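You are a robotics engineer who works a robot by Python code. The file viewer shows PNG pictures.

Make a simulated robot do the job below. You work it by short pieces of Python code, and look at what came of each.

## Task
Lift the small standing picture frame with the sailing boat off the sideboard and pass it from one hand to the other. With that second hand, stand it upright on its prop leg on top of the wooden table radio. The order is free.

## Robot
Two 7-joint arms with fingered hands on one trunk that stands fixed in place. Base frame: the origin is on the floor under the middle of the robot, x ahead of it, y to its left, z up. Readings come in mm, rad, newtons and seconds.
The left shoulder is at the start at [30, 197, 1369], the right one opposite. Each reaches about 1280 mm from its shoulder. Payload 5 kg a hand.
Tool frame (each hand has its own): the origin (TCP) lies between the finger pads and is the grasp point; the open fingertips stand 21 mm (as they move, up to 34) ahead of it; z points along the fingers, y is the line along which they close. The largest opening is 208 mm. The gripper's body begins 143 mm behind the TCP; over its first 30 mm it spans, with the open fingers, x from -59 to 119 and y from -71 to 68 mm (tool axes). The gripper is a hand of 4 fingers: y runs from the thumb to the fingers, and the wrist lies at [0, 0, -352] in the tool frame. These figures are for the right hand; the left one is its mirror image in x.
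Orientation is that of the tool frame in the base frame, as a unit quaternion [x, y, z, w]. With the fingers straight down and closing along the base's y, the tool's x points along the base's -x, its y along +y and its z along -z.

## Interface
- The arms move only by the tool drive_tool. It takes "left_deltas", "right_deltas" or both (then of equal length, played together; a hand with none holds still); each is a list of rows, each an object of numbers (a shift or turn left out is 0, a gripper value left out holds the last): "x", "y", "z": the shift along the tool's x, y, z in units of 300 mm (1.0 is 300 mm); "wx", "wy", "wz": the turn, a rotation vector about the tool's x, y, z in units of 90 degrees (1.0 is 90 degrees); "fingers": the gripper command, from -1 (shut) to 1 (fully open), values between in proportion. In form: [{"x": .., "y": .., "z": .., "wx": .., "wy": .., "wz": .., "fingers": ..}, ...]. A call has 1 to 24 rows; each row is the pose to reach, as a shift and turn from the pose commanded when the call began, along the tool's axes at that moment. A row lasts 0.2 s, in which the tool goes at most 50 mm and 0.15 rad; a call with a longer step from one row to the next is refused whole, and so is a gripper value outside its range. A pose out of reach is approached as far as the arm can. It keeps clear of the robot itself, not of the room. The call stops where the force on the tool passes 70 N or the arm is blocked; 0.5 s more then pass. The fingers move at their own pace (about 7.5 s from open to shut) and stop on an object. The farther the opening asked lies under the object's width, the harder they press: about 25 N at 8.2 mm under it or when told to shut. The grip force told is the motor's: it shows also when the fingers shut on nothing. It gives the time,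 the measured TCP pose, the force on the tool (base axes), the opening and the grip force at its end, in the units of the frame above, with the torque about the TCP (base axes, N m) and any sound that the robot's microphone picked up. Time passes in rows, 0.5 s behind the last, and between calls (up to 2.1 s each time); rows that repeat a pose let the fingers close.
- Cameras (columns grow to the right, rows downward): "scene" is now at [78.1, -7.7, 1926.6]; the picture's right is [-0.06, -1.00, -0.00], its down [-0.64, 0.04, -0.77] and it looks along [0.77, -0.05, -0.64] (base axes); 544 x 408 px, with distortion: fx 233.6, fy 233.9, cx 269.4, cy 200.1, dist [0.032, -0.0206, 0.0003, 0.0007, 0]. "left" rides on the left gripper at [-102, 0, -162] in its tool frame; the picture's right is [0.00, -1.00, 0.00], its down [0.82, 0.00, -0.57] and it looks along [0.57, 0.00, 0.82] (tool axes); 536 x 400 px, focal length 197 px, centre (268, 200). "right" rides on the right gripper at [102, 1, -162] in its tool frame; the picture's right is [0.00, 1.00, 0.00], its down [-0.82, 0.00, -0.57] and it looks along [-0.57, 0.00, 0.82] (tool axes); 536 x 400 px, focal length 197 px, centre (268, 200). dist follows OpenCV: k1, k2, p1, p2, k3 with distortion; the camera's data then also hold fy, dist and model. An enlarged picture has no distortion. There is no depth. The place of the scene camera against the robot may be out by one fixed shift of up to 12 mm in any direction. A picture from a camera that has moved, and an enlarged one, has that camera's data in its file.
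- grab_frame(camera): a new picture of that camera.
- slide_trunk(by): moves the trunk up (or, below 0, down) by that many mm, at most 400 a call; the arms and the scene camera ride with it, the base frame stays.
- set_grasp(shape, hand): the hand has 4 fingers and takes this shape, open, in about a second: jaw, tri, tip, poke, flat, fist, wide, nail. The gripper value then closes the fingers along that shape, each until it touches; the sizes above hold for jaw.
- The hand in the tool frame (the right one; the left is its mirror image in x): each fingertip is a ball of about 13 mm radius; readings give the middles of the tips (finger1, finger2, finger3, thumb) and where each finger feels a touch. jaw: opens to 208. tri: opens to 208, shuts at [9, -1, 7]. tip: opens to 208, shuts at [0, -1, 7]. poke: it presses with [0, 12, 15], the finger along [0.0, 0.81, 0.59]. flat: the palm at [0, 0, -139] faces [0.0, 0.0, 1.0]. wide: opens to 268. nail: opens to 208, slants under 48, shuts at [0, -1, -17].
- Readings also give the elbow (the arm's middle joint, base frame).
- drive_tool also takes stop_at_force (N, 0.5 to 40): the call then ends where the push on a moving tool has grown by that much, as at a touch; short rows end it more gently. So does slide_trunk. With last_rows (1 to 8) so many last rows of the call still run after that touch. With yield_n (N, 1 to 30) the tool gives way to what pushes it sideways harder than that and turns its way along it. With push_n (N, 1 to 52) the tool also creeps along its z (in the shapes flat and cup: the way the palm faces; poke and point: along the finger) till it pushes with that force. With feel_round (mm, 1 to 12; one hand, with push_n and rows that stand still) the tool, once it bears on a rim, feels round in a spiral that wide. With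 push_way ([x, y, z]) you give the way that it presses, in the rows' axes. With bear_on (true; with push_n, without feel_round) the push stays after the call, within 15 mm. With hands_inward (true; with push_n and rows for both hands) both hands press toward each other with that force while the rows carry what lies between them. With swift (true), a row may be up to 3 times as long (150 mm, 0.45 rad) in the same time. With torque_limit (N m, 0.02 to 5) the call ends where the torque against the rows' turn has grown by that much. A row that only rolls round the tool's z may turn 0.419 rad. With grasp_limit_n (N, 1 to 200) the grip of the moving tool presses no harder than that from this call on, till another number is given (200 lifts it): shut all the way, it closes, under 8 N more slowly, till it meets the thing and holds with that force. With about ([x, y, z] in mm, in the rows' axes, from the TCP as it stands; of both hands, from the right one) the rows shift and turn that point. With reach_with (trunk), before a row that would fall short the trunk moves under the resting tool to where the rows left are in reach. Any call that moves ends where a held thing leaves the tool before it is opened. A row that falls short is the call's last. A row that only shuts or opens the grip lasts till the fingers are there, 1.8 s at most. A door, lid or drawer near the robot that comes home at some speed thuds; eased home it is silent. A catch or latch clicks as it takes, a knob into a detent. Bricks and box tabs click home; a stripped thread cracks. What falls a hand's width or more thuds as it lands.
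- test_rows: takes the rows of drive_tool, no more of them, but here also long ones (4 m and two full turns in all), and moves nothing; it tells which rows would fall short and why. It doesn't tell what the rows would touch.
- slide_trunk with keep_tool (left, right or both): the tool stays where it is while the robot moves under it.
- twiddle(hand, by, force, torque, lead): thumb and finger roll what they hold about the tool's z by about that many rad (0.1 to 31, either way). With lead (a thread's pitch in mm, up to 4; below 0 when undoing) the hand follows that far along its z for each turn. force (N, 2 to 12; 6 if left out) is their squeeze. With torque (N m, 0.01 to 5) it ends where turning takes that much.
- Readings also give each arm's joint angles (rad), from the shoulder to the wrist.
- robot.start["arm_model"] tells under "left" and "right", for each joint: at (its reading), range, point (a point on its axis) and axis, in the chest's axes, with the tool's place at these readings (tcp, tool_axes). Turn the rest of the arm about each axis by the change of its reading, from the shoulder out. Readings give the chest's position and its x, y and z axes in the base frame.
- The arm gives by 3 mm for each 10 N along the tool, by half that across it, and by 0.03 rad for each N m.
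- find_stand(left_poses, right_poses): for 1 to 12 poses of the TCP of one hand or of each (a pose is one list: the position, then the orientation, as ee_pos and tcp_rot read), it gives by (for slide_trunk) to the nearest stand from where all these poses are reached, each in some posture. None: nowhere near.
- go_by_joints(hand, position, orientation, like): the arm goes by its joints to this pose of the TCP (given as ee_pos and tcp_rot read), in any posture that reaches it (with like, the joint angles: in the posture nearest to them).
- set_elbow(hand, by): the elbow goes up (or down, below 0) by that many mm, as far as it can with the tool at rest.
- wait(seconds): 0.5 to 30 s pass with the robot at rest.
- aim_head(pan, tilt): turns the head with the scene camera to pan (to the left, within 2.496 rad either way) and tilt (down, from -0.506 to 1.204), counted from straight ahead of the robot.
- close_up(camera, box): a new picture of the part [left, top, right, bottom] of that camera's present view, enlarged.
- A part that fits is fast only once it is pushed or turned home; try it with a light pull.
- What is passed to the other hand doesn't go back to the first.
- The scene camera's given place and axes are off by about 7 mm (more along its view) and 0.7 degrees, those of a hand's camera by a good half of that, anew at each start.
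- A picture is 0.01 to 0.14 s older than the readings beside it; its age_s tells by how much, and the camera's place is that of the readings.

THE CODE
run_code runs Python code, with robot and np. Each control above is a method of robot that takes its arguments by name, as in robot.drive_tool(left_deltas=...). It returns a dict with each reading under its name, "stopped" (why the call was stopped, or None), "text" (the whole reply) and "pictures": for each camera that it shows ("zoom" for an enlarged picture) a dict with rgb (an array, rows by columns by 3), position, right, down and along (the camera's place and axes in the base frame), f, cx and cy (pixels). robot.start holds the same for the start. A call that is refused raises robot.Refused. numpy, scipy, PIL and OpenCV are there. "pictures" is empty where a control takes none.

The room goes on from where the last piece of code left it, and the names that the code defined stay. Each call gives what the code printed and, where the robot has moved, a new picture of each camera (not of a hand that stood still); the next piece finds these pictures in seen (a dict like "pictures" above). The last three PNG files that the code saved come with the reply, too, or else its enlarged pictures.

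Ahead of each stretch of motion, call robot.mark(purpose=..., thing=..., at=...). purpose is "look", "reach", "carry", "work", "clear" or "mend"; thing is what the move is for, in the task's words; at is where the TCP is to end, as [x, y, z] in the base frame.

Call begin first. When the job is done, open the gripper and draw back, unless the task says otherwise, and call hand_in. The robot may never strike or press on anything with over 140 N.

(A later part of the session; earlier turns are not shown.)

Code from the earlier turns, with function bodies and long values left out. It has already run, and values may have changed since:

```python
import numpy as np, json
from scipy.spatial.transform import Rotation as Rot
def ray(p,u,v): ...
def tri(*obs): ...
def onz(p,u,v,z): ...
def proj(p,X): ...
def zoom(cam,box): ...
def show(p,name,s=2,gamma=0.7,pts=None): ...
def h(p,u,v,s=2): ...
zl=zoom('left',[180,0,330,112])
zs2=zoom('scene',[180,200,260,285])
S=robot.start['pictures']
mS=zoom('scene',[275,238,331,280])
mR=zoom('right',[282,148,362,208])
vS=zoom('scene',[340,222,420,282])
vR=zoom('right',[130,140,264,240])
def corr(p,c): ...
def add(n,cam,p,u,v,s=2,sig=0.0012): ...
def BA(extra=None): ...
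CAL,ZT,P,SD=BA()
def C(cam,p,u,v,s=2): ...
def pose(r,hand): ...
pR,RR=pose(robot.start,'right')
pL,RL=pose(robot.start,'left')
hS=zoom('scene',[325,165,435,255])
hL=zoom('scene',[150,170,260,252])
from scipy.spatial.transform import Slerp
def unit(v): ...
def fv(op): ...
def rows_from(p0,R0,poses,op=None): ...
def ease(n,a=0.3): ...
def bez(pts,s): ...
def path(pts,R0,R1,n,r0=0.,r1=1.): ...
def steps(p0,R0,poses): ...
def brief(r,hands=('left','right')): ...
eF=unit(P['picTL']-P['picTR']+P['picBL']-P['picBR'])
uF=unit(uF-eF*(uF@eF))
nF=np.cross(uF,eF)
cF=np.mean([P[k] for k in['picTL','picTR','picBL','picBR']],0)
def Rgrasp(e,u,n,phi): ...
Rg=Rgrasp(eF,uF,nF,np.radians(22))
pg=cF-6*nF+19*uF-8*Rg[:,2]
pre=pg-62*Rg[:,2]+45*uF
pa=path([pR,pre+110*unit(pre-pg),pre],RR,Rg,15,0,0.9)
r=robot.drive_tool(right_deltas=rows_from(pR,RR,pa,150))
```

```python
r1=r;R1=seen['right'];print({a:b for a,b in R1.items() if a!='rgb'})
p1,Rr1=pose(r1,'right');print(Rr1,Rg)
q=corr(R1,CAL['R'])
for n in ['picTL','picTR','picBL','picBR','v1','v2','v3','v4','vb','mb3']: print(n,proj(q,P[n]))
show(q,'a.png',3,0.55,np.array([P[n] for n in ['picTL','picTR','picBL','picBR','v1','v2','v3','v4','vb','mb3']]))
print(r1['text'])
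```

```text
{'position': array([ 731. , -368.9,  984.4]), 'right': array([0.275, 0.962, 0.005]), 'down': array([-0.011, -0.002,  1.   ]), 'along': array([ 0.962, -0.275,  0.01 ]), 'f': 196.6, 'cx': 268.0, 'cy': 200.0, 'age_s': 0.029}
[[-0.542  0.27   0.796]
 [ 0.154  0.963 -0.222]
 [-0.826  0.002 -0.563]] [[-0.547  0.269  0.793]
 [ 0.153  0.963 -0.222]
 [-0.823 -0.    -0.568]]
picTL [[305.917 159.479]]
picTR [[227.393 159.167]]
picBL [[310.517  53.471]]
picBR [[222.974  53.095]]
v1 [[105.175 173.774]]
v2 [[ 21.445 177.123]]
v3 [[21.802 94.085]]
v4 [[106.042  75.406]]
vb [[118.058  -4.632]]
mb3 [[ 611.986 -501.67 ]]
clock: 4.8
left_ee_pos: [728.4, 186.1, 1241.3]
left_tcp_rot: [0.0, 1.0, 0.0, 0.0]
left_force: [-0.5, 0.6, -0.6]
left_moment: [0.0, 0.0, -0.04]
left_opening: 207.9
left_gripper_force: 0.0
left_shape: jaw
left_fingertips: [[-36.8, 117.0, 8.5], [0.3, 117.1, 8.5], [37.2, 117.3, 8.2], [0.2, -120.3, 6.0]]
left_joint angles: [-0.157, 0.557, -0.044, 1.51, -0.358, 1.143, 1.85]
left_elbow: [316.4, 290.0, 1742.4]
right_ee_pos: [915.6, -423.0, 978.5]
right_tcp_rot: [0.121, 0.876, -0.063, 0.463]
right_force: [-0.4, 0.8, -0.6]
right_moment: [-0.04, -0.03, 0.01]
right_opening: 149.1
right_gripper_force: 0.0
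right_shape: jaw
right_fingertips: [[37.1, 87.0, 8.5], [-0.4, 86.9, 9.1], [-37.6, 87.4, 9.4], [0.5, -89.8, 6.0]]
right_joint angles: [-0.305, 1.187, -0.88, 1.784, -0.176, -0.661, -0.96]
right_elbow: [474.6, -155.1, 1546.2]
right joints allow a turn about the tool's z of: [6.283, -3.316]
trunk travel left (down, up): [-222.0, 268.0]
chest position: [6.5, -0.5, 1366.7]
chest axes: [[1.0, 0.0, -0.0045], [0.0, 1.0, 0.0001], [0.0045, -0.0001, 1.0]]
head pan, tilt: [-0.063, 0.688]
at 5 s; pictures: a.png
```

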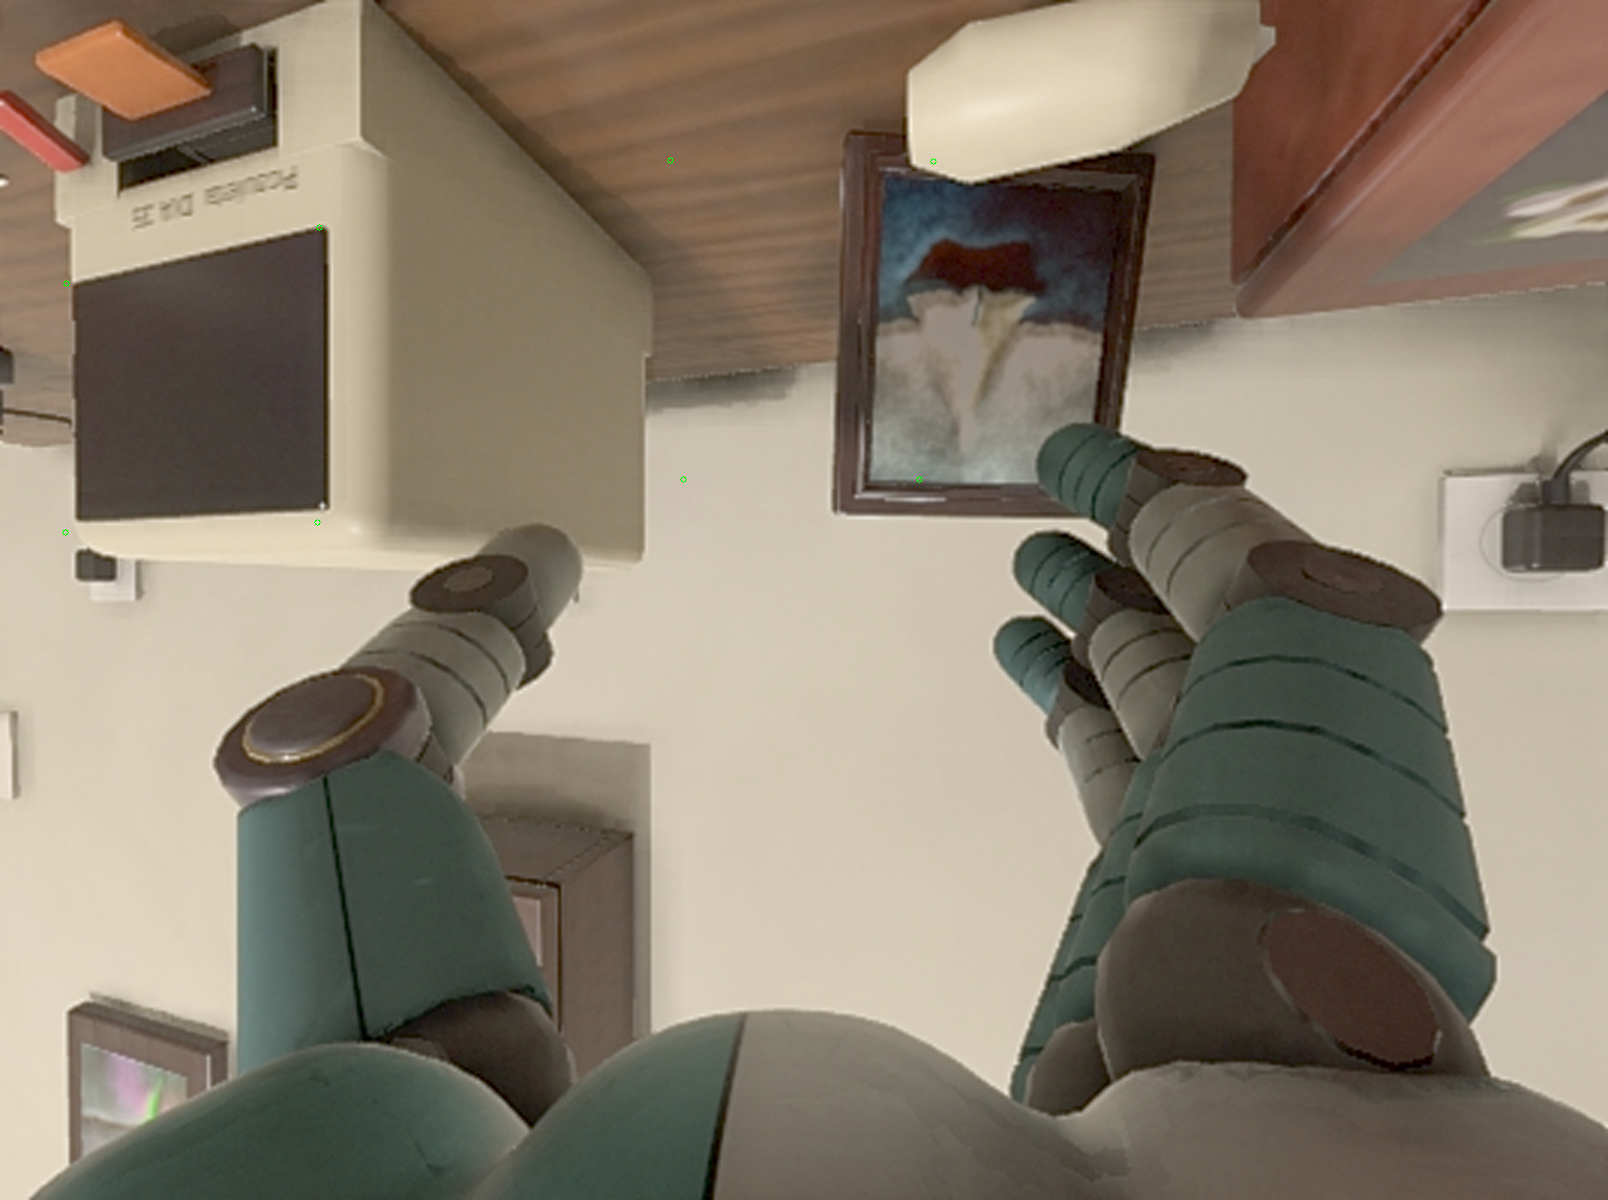

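```python
zA=zoom('right',[240,35,426,175]);show(zA,'a.png',3,0.5)
zB=zoom('scene',[262,205,362,280]);show(zB,'b.png')
zC=zoom('left',[396,0,536,105]);show(zC,'c.png')
```

```text
at 5 s; pictures: a.png, b.png, c.png
```

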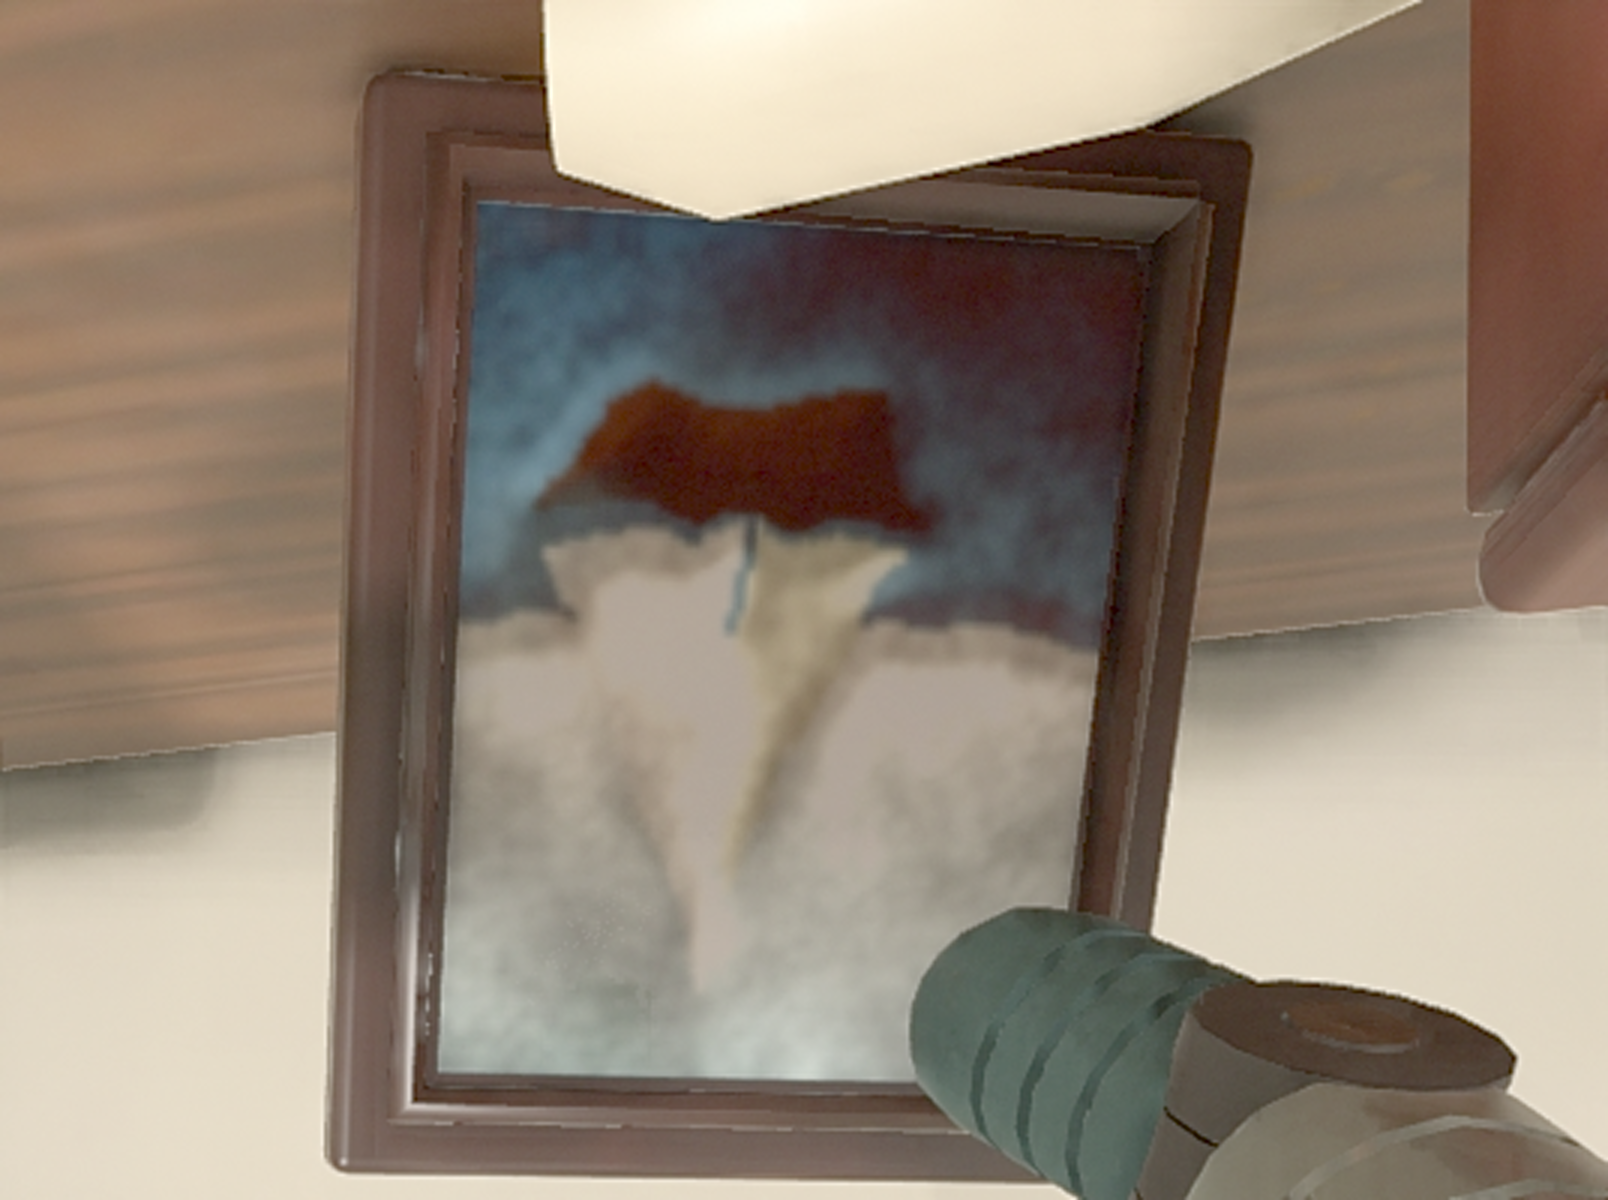

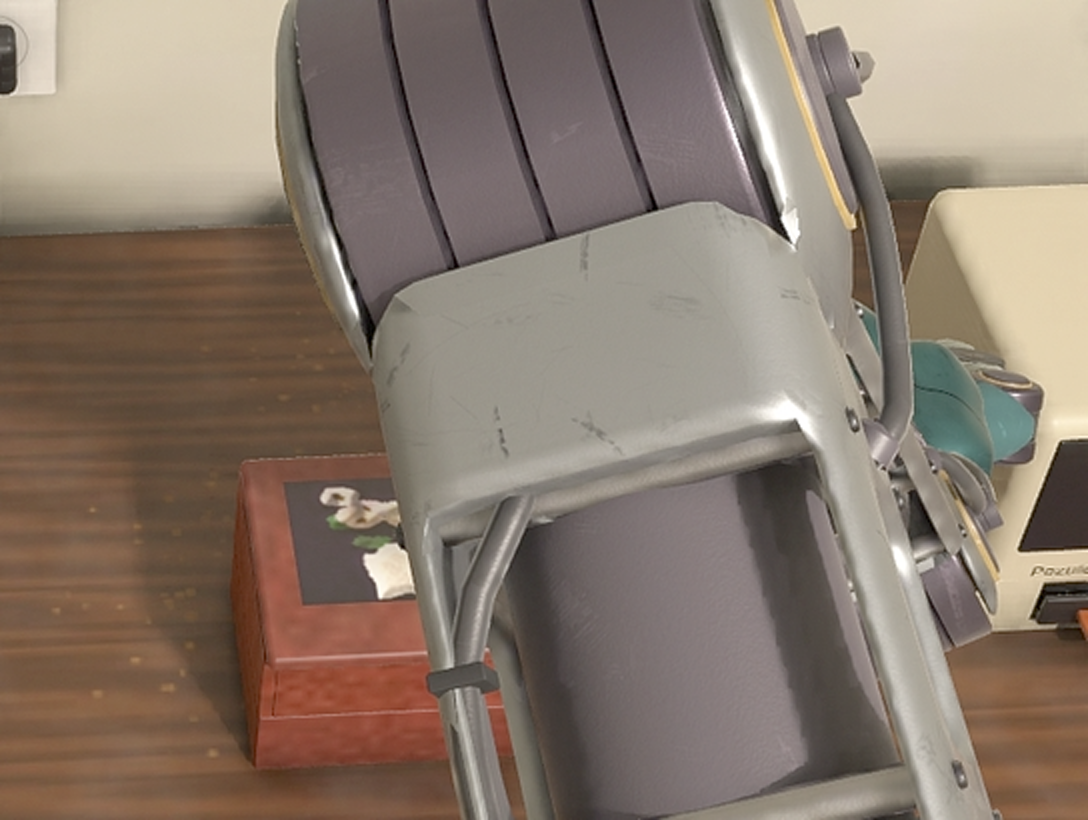

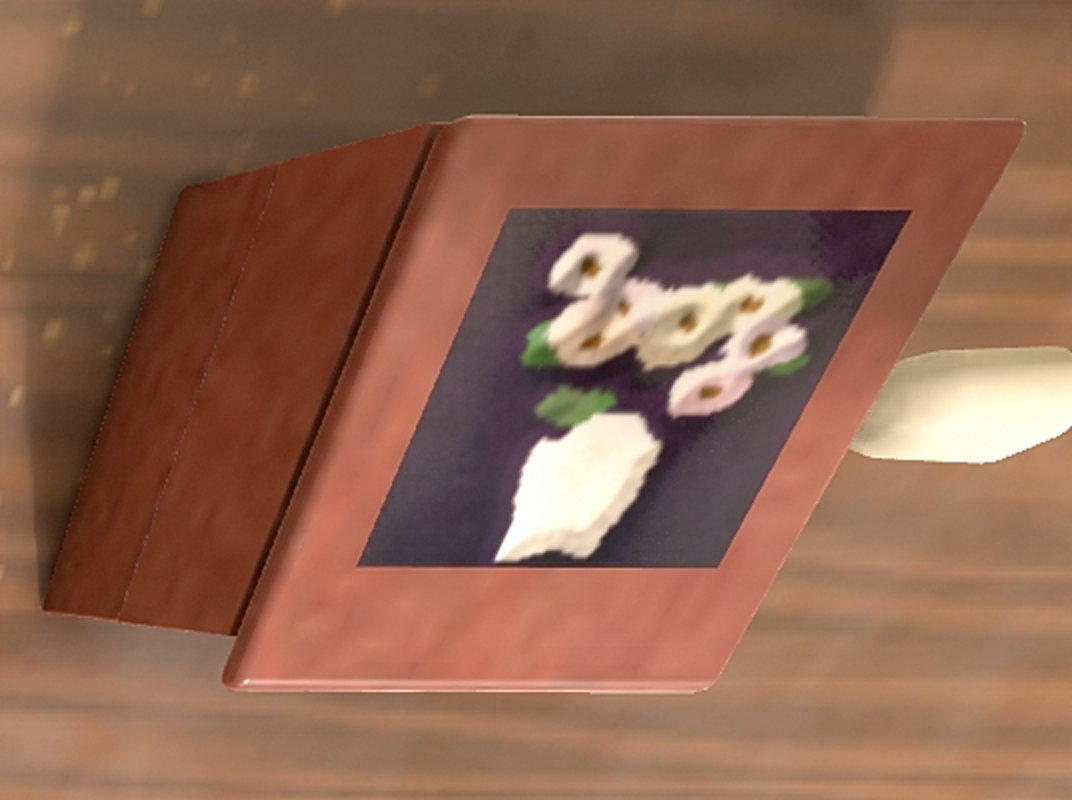

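```python
for n,uv in [('v1',(328,509)),('v2',(77,520)),('v3',(73,284)),('v4',(326,226))]: add(n,'R',R1,*uv,3,0.003)
for n,uv in [('picBR2',(478,202)),('picBL2',(1146,249)),('picTR2',(439,1072))]:
    add(n,'R',zA,*uv,3,0.0015)
def tri_safe(obs):
    return tri(*obs)[0]
_tri=tri
def tri(*obs):
    if len(obs)==1:
        o,d=ray(*obs[0]);return o+280*d,[0]
    return _tri(*obs)
def ex(Q,zt):
    r=[(Q[a][2]-Q[a+'2'][2])/.5 for a in['picBR','picBL','picTR']]
    for a,b in [('picBR','picBL'),('picBR','picTR'),('picBL','picTR')]:
        r.append((np.linalg.norm((Q[a]-Q[b])[:2])-np.linalg.norm((Q[a+'2']-Q[b+'2'])[:2]))/.7)
    return r
CAL,ZT,P,SD=BA(ex);print(CAL,ZT)
for n in ['picBR2','picBL2','picTR2','picBR','picBL','picTR','BL','TLf','m2','ball','abase']: print(n,P[n],SD[n])
eF=unit(P['picBL2']-P['picBR2']);uF=P['picTR2']-P['picBR2'];PH=np.linalg.norm(uF);PW=np.linalg.norm(P['picBL2']-P['picBR2']);uF=unit(uF-eF*(uF@eF));nF=np.cross(uF,eF)
cF=(P['picBL2']+P['picTR2'])/2;print(eF,uF,nF,cF,PW,PH,np.degrees(np.arctan2(eF[0],eF[1])))
def onplane(obs,c,n):
    o,d=ray(*obs);return o+d*((c-o)@n)/(d@n)
F=np.stack([eF,uF,nF],1)
for uv,dn in [((385,72),0),((1252,145),0),((342,1170),0),((1153,925),0),((1030,1183),0),((326,1150),-10),((358,115),-10),((410,1107),4)]:
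    print(uv,F.T@(onplane(C('R',zA,*uv,3),cF+dn*nF,nF)-cF))
print([onz(*C('S',mS,*uv),P['m2'][2]) for uv in [(654,160),(738,512),(176,182)]])
```

```text
cost 9.216359849468446 big []
{'S': array([ 8.621, -7.593, -3.425,  0.004,  0.007, -0.007]), 'R': array([ 1.356, -3.197, -2.538,  0.   ,  0.004, -0.009]), 'L': array([ 0.616, -7.845, -3.728,  0.002, -0.001, -0.   ])} 800.5496343235739
picBR2 [ 963.179 -400.63   815.64 ] [4.494 2.754 3.507]
picBL2 [ 998.149 -309.526  815.598] [4.42  2.683 3.419]
picTR2 [ 985.206 -409.024  931.127] [3.918 2.711 2.533]
picBR [ 930.75  -475.675  815.646] [2.833 3.233 3.469]
picBL [ 957.218 -381.751  815.63 ] [2.931 3.171 3.439]
picTR [ 953.412 -482.134  931.116] [2.171 3.258 2.574]
BL [ 957.419 -366.682  803.141] [3.471 3.197 3.139]
TLf [ 988.749 -374.859  942.728] [4.409 3.131 4.53 ]
m2 [ 895.032 -277.891  910.667] [3.027 2.853 2.521]
ball [ 872.186  161.527 1073.205] [3.525 2.702 2.45 ]
abase [ 872.226  161.507 1038.053] [3.642 2.85  3.444]
[ 0.358  0.934 -0.   ] [ 0.187 -0.071  0.98 ] [-0.915  0.351  0.2  ] [ 991.678 -359.275  873.362] 97.58457764573848 117.8682012629293 20.99906476712082
(385, 72) [-62.395 -73.739  -0.   ]
(1252, 145) [ 62.702 -72.996   0.   ]
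(342, 1170) [-63.197  74.036   0.   ]
(1153, 925) [63.017 34.08  -0.   ]
(1030, 1183) [47.938 74.269  0.   ]
(326, 1150) [-64.408  71.573 -10.   ]
(358, 115) [-64.535 -73.23  -10.   ]
(410, 1107) [-53.757  64.179   4.   ]
[array([ 909.47 , -296.764,  910.667]), array([ 790.064, -296.221,  910.667]), array([ 909.149, -158.979,  910.667])]
at 5 s; pictures: none, as the robot has not moved
```

```python
def tool_pt(obs,p,R,x):
    return R.T@(onplane(obs,p+x*R[:,0],R[:,0])-p)
for nm,pic,p_,R_,L in [('208',S['right'],pR,RR,[((1247,470),51),((1332,576),52),((395,578),16),((355,700),19)]),('149',R1,p1,Rr1,[((1185,464),51),((1332,572),52),((469,577),16),((312,712),19)])]:
    for uv,x in L: print(nm,uv,tool_pt(C('R',pic,*uv,3),p_,R_,x))
for uv,x in [((333,462),53),((240,597),52),((226,691),51),((837,601),16),((768,518),19)]:
    print('left',uv,tool_pt(C('S',hL,*uv),pL,RL,x))
zD=zoom('right',[60,130,260,280]);show(zD,'a.png',2,0.5)
zE=zoom('right',[320,120,520,270]);show(zE,'b.png',2,0.5)
for uv,x in [((765,515),88),((850,502),88),((862,555),117),((790,570),117)]: print('cam',tool_pt(C('S',hS,*uv),pR,RR,x))
```

```text
208 (1247, 470) [ 51.    106.417 -30.655]
208 (1332, 576) [ 52.     90.754 -78.686]
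208 (395, 578) [  16.    -111.179  -24.45 ]
208 (355, 700) [ 19.    -89.234 -75.09 ]
149 (1185, 464) [ 51.     99.663 -19.37 ]
149 (1332, 572) [ 52.     97.672 -72.585]
149 (469, 577) [ 16.    -93.081 -20.015]
149 (312, 712) [ 19.    -97.829 -76.392]
left (333, 462) [  53.      46.958 -143.539]
left (240, 597) [ 52.     94.3   -78.344]
left (226, 691) [ 51.    112.058 -27.543]
left (837, 601) [  16.    -112.535  -25.914]
left (768, 518) [ 19.    -91.169 -75.51 ]
cam [  88.       1.945 -165.027]
cam [  88.     -24.526 -169.494]
cam [ 117.      -9.683 -175.714]
cam [ 117.      11.113 -170.245]
at 5 s; pictures: a.png, b.png
```

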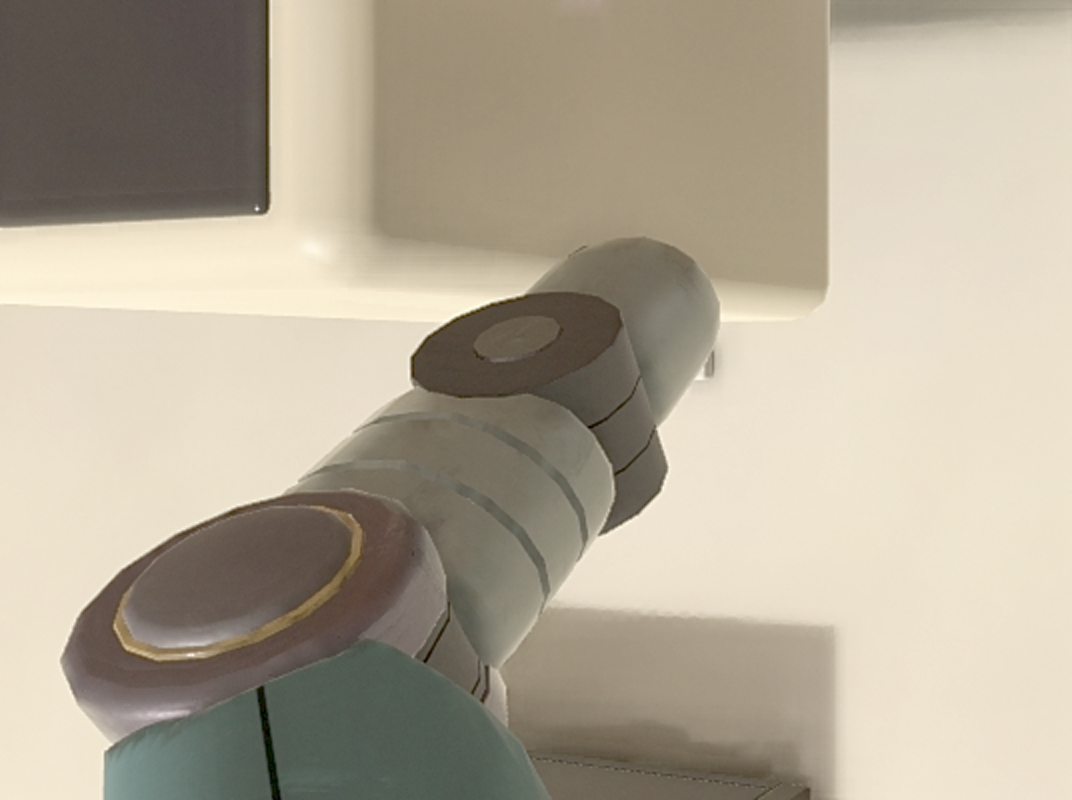

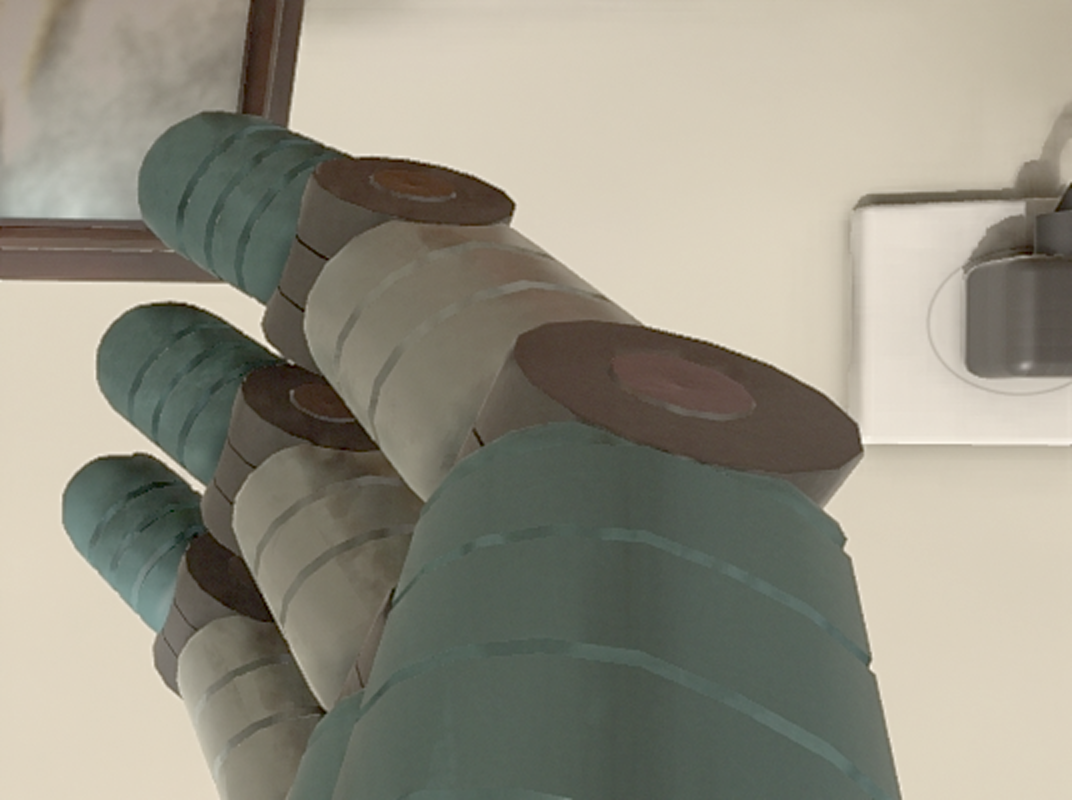

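```python
def chain(tip,base,L,k):
    from scipy.optimize import brentq
    def pts(a0,b):
        A=np.array([a0,a0-b,a0-b-k*b]);return np.vstack([[0,0],np.cumsum(np.stack([L*np.sin(A),L*np.cos(A)],1),0)])
    d=np.array(tip)-base;b=brentq(lambda b:np.linalg.norm(pts(0,b)[-1])-min(np.linalg.norm(d),L.sum()-.01),0,2)
    q=pts(0,b)[-1];return base+pts(np.arctan2(*d)-np.arctan2(*q),b)
def hand_sph(op,hand):
    out=[];sx=1 if hand=='right' else -1
    f=chain((op/2+13,9),np.array([47.,-143]),np.array([83.,54,31]),0.78);t=chain((op/2+15,6),np.array([47.,-143]),np.array([83.,55,28]),0.1)
    for c,xs,sy,rad in [(f,(37,0,-37),1,(19,18,15,13)),(t,(0,),-1,(21,20,17,15))]:
        for x in xs:
            for i in range(3):
                for s in np.linspace(0,1,7):
                    y,z=c[i]*(1-s)+c[i+1]*s;out.append((x,sy*y,z,rad[i]*(1-s)+rad[i+1]*s))
    for x in(-38,0,38):
        for y in(-48,0,48):
            for z in(-164,-196): out.append((x,y,z,26))
    for z in(-240,-280,-320,-352): out.append((0,0,z,52))
    out+=[(sx*102,0,-162,22),(sx*75,0,-168,12)]
    return np.array(out)
def world(sph,p,R): return np.c_[sph[:,:3]@R.T+p,sph[:,3]]
def gap(A,B):
    D=np.linalg.norm(A[:,None,:3]-B[None,:,:3],axis=2)-A[:,None,3]-B[None,:,3];return D.min()
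def gapbox(A,c,Rb,hw):
    q=np.abs((A[:,:3]-c)@Rb)-hw;return (np.linalg.norm(np.maximum(q,0),axis=1)+np.minimum(q.max(1),0)-A[:,3]).min()
def aabb(A,lo,hi): lo=np.array(lo,float);hi=np.array(hi,float);return gapbox(A,(lo+hi)/2,np.eye(3),(hi-lo)/2)
def Fr(psi,tilt=11.5):
    psi=np.radians(psi);t=np.radians(tilt);b=np.array([np.cos(psi),np.sin(psi),0]);e=np.array([-np.sin(psi),np.cos(psi),0]);u=b*np.sin(t)+np.array([0,0,np.cos(t)]);return np.stack([e,u,np.cross(u,e)],1)
def right_on(c,F,phi,uR):
    R=Rgrasp(*F.T,np.radians(phi));return c+uR*F[:,1]-7.5*R[:,2],R
def left_on(c,F,beta,uL,dep):
    e,u,n=F.T;b=np.radians(beta);z=-e*np.cos(b)-u*np.sin(b);y=-n;R=np.stack([np.cross(y,z),y,z],1);return c+(64-dep)*e+uL*u-7.5*z,R
cS=cF-6*nF;HW=np.array([64,74,6.])
for phi in(45,55,62):
    pg,Rg=right_on(cS,F,phi,54);A=world(hand_sph(150,'right'),pg,Rg)
    print(phi,'box',aabb(A,(788,-298,800),(911,-157,912)),'viewer',aabb(A,(858,-690,800),(1035,-540,976)))
    A=world(hand_sph(124,'right'),pg,Rg)
    print([(b,uL,round(gap(A,world(hand_sph(14,'left'),*left_on(cS,F,b,uL,28)))),round(gap(A,world(hand_sph(50,'left'),*left_on(cS,F,b,uL,0))))) for b in(5,15) for uL in(0,-10)])
pg,Rg=right_on(cS,F,55,54);pre=pg-48*Rg[:,2]
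pa=path([p1,pre-35*Rg[:,2],pre],Rr1,Rg,8,0,0.95);print(steps(p1,Rr1,pa),pg,pre)
print([(round(gapbox(world(hand_sph(150,'right'),*a),cS,F,HW)),round(aabb(world(hand_sph(150,'right'),*a),(788,-298,800),(911,-157,912)))) for a in pa])
Fh=Fr(25);ch=np.array([880,-80,1170.])
print(robot.test_rows(right_deltas=rows_from(p1,Rr1,pa+[(pg,Rg),(pg+[0,0,100],Rg),right_on(ch,Fh,55,54)]))['text'])
Fp=Fr(28);cp=np.array([975,220,1112.])
print(robot.test_rows(left_deltas=rows_from(pL,RL,[left_on(ch,Fh,12,-8,-50),left_on(ch,Fh,12,-8,28),left_on(cp+[0,0,60],Fp,12,-8,28),left_on(cp,Fp,12,-8,28),left_on(cp,Fp,12,-8,-50)]))['text'])
```

```text
45 box 65.52733372243695 viewer 76.04274021095142
[(5, 0, 1, 4), (5, -10, 9, 12), (15, 0, -3, 3), (15, -10, 5, 11)]
55 box 75.44797464274322 viewer 74.54800054661757
[(5, 0, 3, 6), (5, -10, 12, 15), (15, 0, -2, 4), (15, -10, 6, 13)]
62 box 80.00655807648818 viewer 73.18630841589608
[(5, 0, 5, 8), (5, -10, 14, 18), (15, 0, -1, 6), (15, -10, 8, 16)]
(np.float64(17.008222934578576), 0.11735139857543407) [1004.469 -364.159  931.951] [ 986.633 -357.292  975.982]
[(56, 35), (53, 37), (49, 44), (45, 54), (40, 64), (35, 73), (27, 76), (23, 76)]
every row is in reach
right fingertips at the last pose, as now bent (base frame): [[823.0, -9.0, 1206.0], [853.0, 6.0, 1220.0], [884.0, 20.0, 1235.0], [927.0, -155.0, 1223.0]]
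every row is in reach
left fingertips at the last pose, as now bent (base frame): [[1030.0, 372.0, 1117.0], [1020.0, 375.0, 1082.0], [1010.0, 378.0, 1046.0], [814.0, 268.0, 1130.0]]
at 5 s; pictures: scene
```

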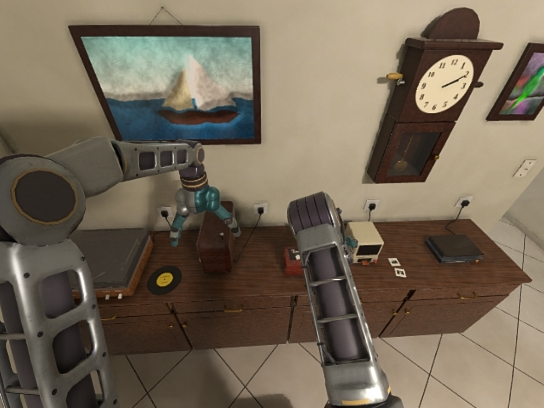

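```python
PHI=60;UR=59
pg,Rg=right_on(cS,F,PHI,UR);pre=pg-45*Rg[:,2]
pa=path([p1,pre-35*Rg[:,2],pre],Rr1,Rg,9,0,0.95);print(steps(p1,Rr1,pa),pg,pre)
print([round(gapbox(world(hand_sph(150,'right'),*a),cS,F,HW)) for a in pa])
t=robot.test_rows(right_deltas=rows_from(p1,Rr1,pa+[(pg,Rg),(pg+[0,0,100],Rg),right_on(ch,Fh,PHI,UR)]))['text'];print(t)
if t.startswith('every row'):
    robot.mark(purpose='reach',thing='small standing picture frame with the sailing boat',at=[float(a) for a in pg])
    r2=robot.drive_tool(right_deltas=rows_from(p1,Rr1,pa,150));brief(r2,['right'])
    def corners(c,F): return np.array([c+F@[a*PW/2,b*PH/2,6] for a in(1,-1) for b in(1,-1)]+[c+F@[a*64,b*74,d] for a in(1,-1) for b in(1,-1) for d in (6,-6)])
    p2,Rr2=pose(r2,'right');R2=robot.grab_frame(camera='right')['pictures']['right']
    show(corr(R2,CAL['R']),'a.png',3,0.55,np.vstack([corners(cS,F),np.array(r2['right_fingertips'])@Rr2.T+p2]))
```

```text
(np.float64(15.595613977937138), 0.12101610976219992) [1005.974 -364.734  937.085] [ 992.675 -359.61   979.768]
[55, 53, 49, 46, 42, 38, 33, 27, 24]
every row is in reach
right fingertips at the last pose, as now bent (base frame): [[822.0, -9.0, 1214.0], [854.0, 6.0, 1225.0], [886.0, 21.0, 1237.0], [928.0, -155.0, 1228.0]]
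t 7.0 stopped None
  right_ee_pos [993.2, -358.1, 978.6]
  right_tcp_rot [0.179, 0.971, -0.032, 0.152]
  right_force [-0.3, -0.1, -0.9]
  right_moment [0.0, -0.03, 0.01]
  right_opening 149.1
  right_gripper_force 0.1
  right_shape jaw
  right_fingertips [[37.1, 87.0, 8.5], [-0.4, 86.9, 9.1], [-37.6, 87.4, 9.4], [0.5, -89.8, 6.0]]
  right_joint angles [0.093, 1.147, -0.134, 0.902, -0.417, 0.766, -1.133]
  right_elbow [481.8, -298.5, 1499.5]
  right joints allow a turn about the tool's z of [4.712, -2.094]
  chest position [7.0, -0.9, 1366.7]
at 7 s; pictures: scene, right, a.png
```

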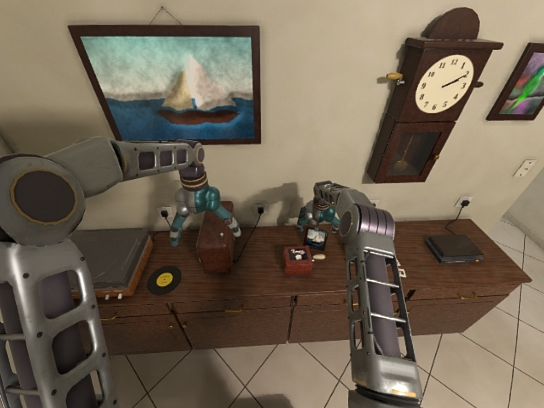

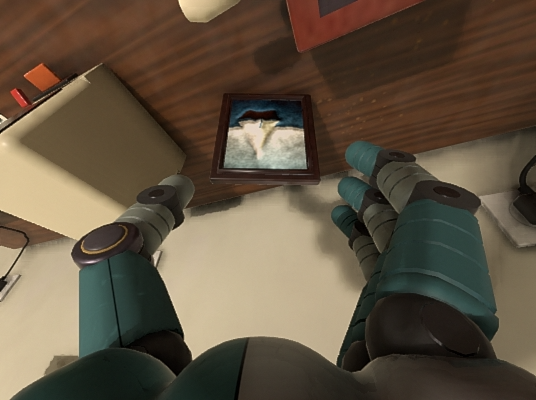

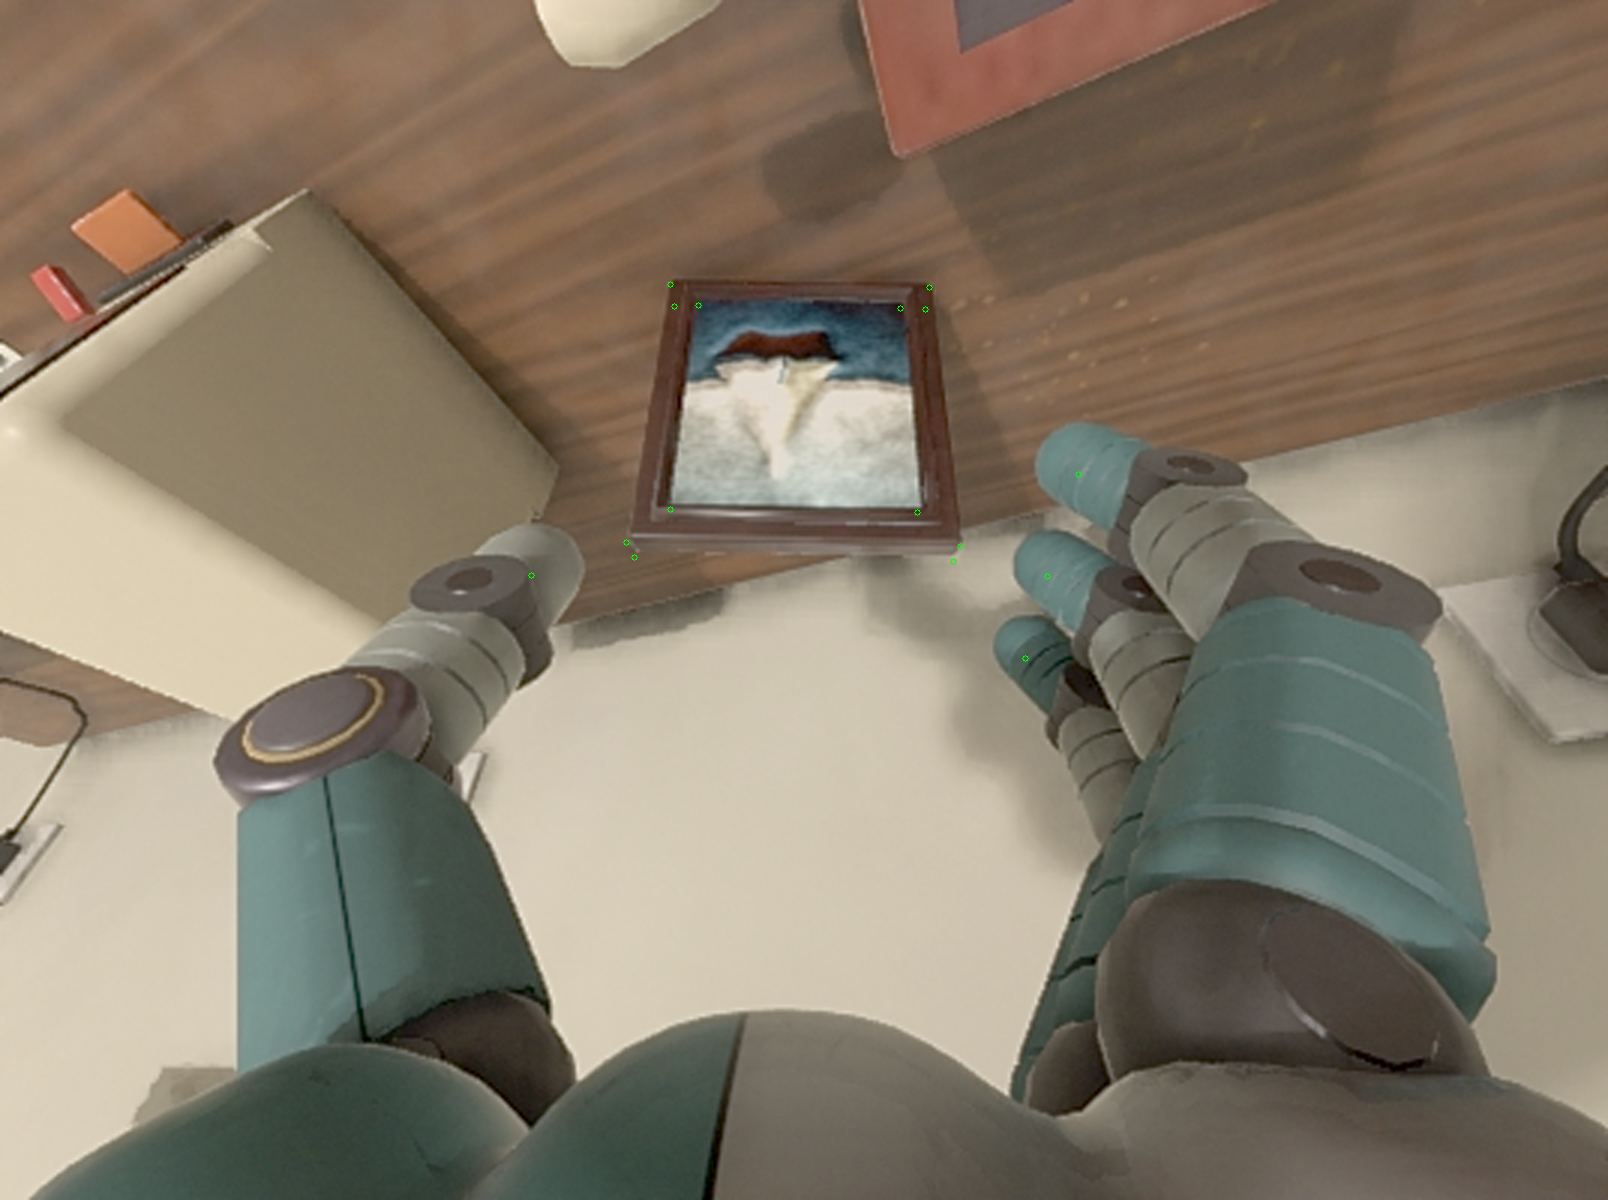

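```python
zF=zoom('right',[195,85,335,190]);show(zF,'a.png',3,0.5)
zG=zoom('scene',[285,205,349,253]);show(zG,'b.png',2,0.6)
def cone(p,pts,s=2):
    D=np.array([ray(*h(corr(p,np.zeros(6)),*uv,s))[1] for uv in pts]);a=np.linalg.lstsq(D,np.ones(len(D)),rcond=None)[0]
    return unit(a),np.arccos(1/np.linalg.norm(a))
TIP={}
for i,(p_,pts) in enumerate([(zE,[(139,190),(150,152),(175,125),(215,112),(148,228)]),(zE,[(97,362),(110,328),(135,309),(165,303),(106,398)]),(zE,[(62,508),(72,478),(95,460),(122,454),(72,540)]),(zD,[(640,237),(680,250),(708,280),(720,315),(712,348),(600,243)])]):
    a,al=cone(p_,pts);X=p1+Rr1@np.array(r1['right_fingertips'][i]);d=np.linalg.norm(X-p_['position'])
    uv=proj(corr(p_,np.zeros(6)),p_['position']+200*a)[0];TIP[i]=(p_,uv,X)
    print(i,'radius',d*np.sin(al),'off',Rr1.T@(p_['position']+d*a-X),uv*2)
print(Rr1.T@(R1['position']-p1),Rr2.T@(R2['position']-p2),RR.T@(S['right']['position']-pR))
print(Rr1.T@R1['along'],Rr2.T@R2['along'],RR.T@S['right']['along'])
```

```text
0 radius 12.297867607488456 off [-2.645 -1.92  -0.107] [214.793 185.481]
1 radius 11.769514874462175 off [-1.447 -2.229  0.203] [161.159 364.272]
2 radius 11.88032196713666 off [-0.772 -2.595  0.631] [120.523 509.789]
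3 radius 14.659499808380215 off [-0.658  1.227  0.262] [635.883 314.857]
[ 103.515    2.212 -162.23 ] [ 104.267    1.557 -162.674] [ 100.724    1.124 -161.897]
[-0.572 -0.005  0.82 ] [-0.572 -0.002  0.82 ] [-0.573 -0.003  0.82 ]
at 7 s; pictures: a.png, b.png
```

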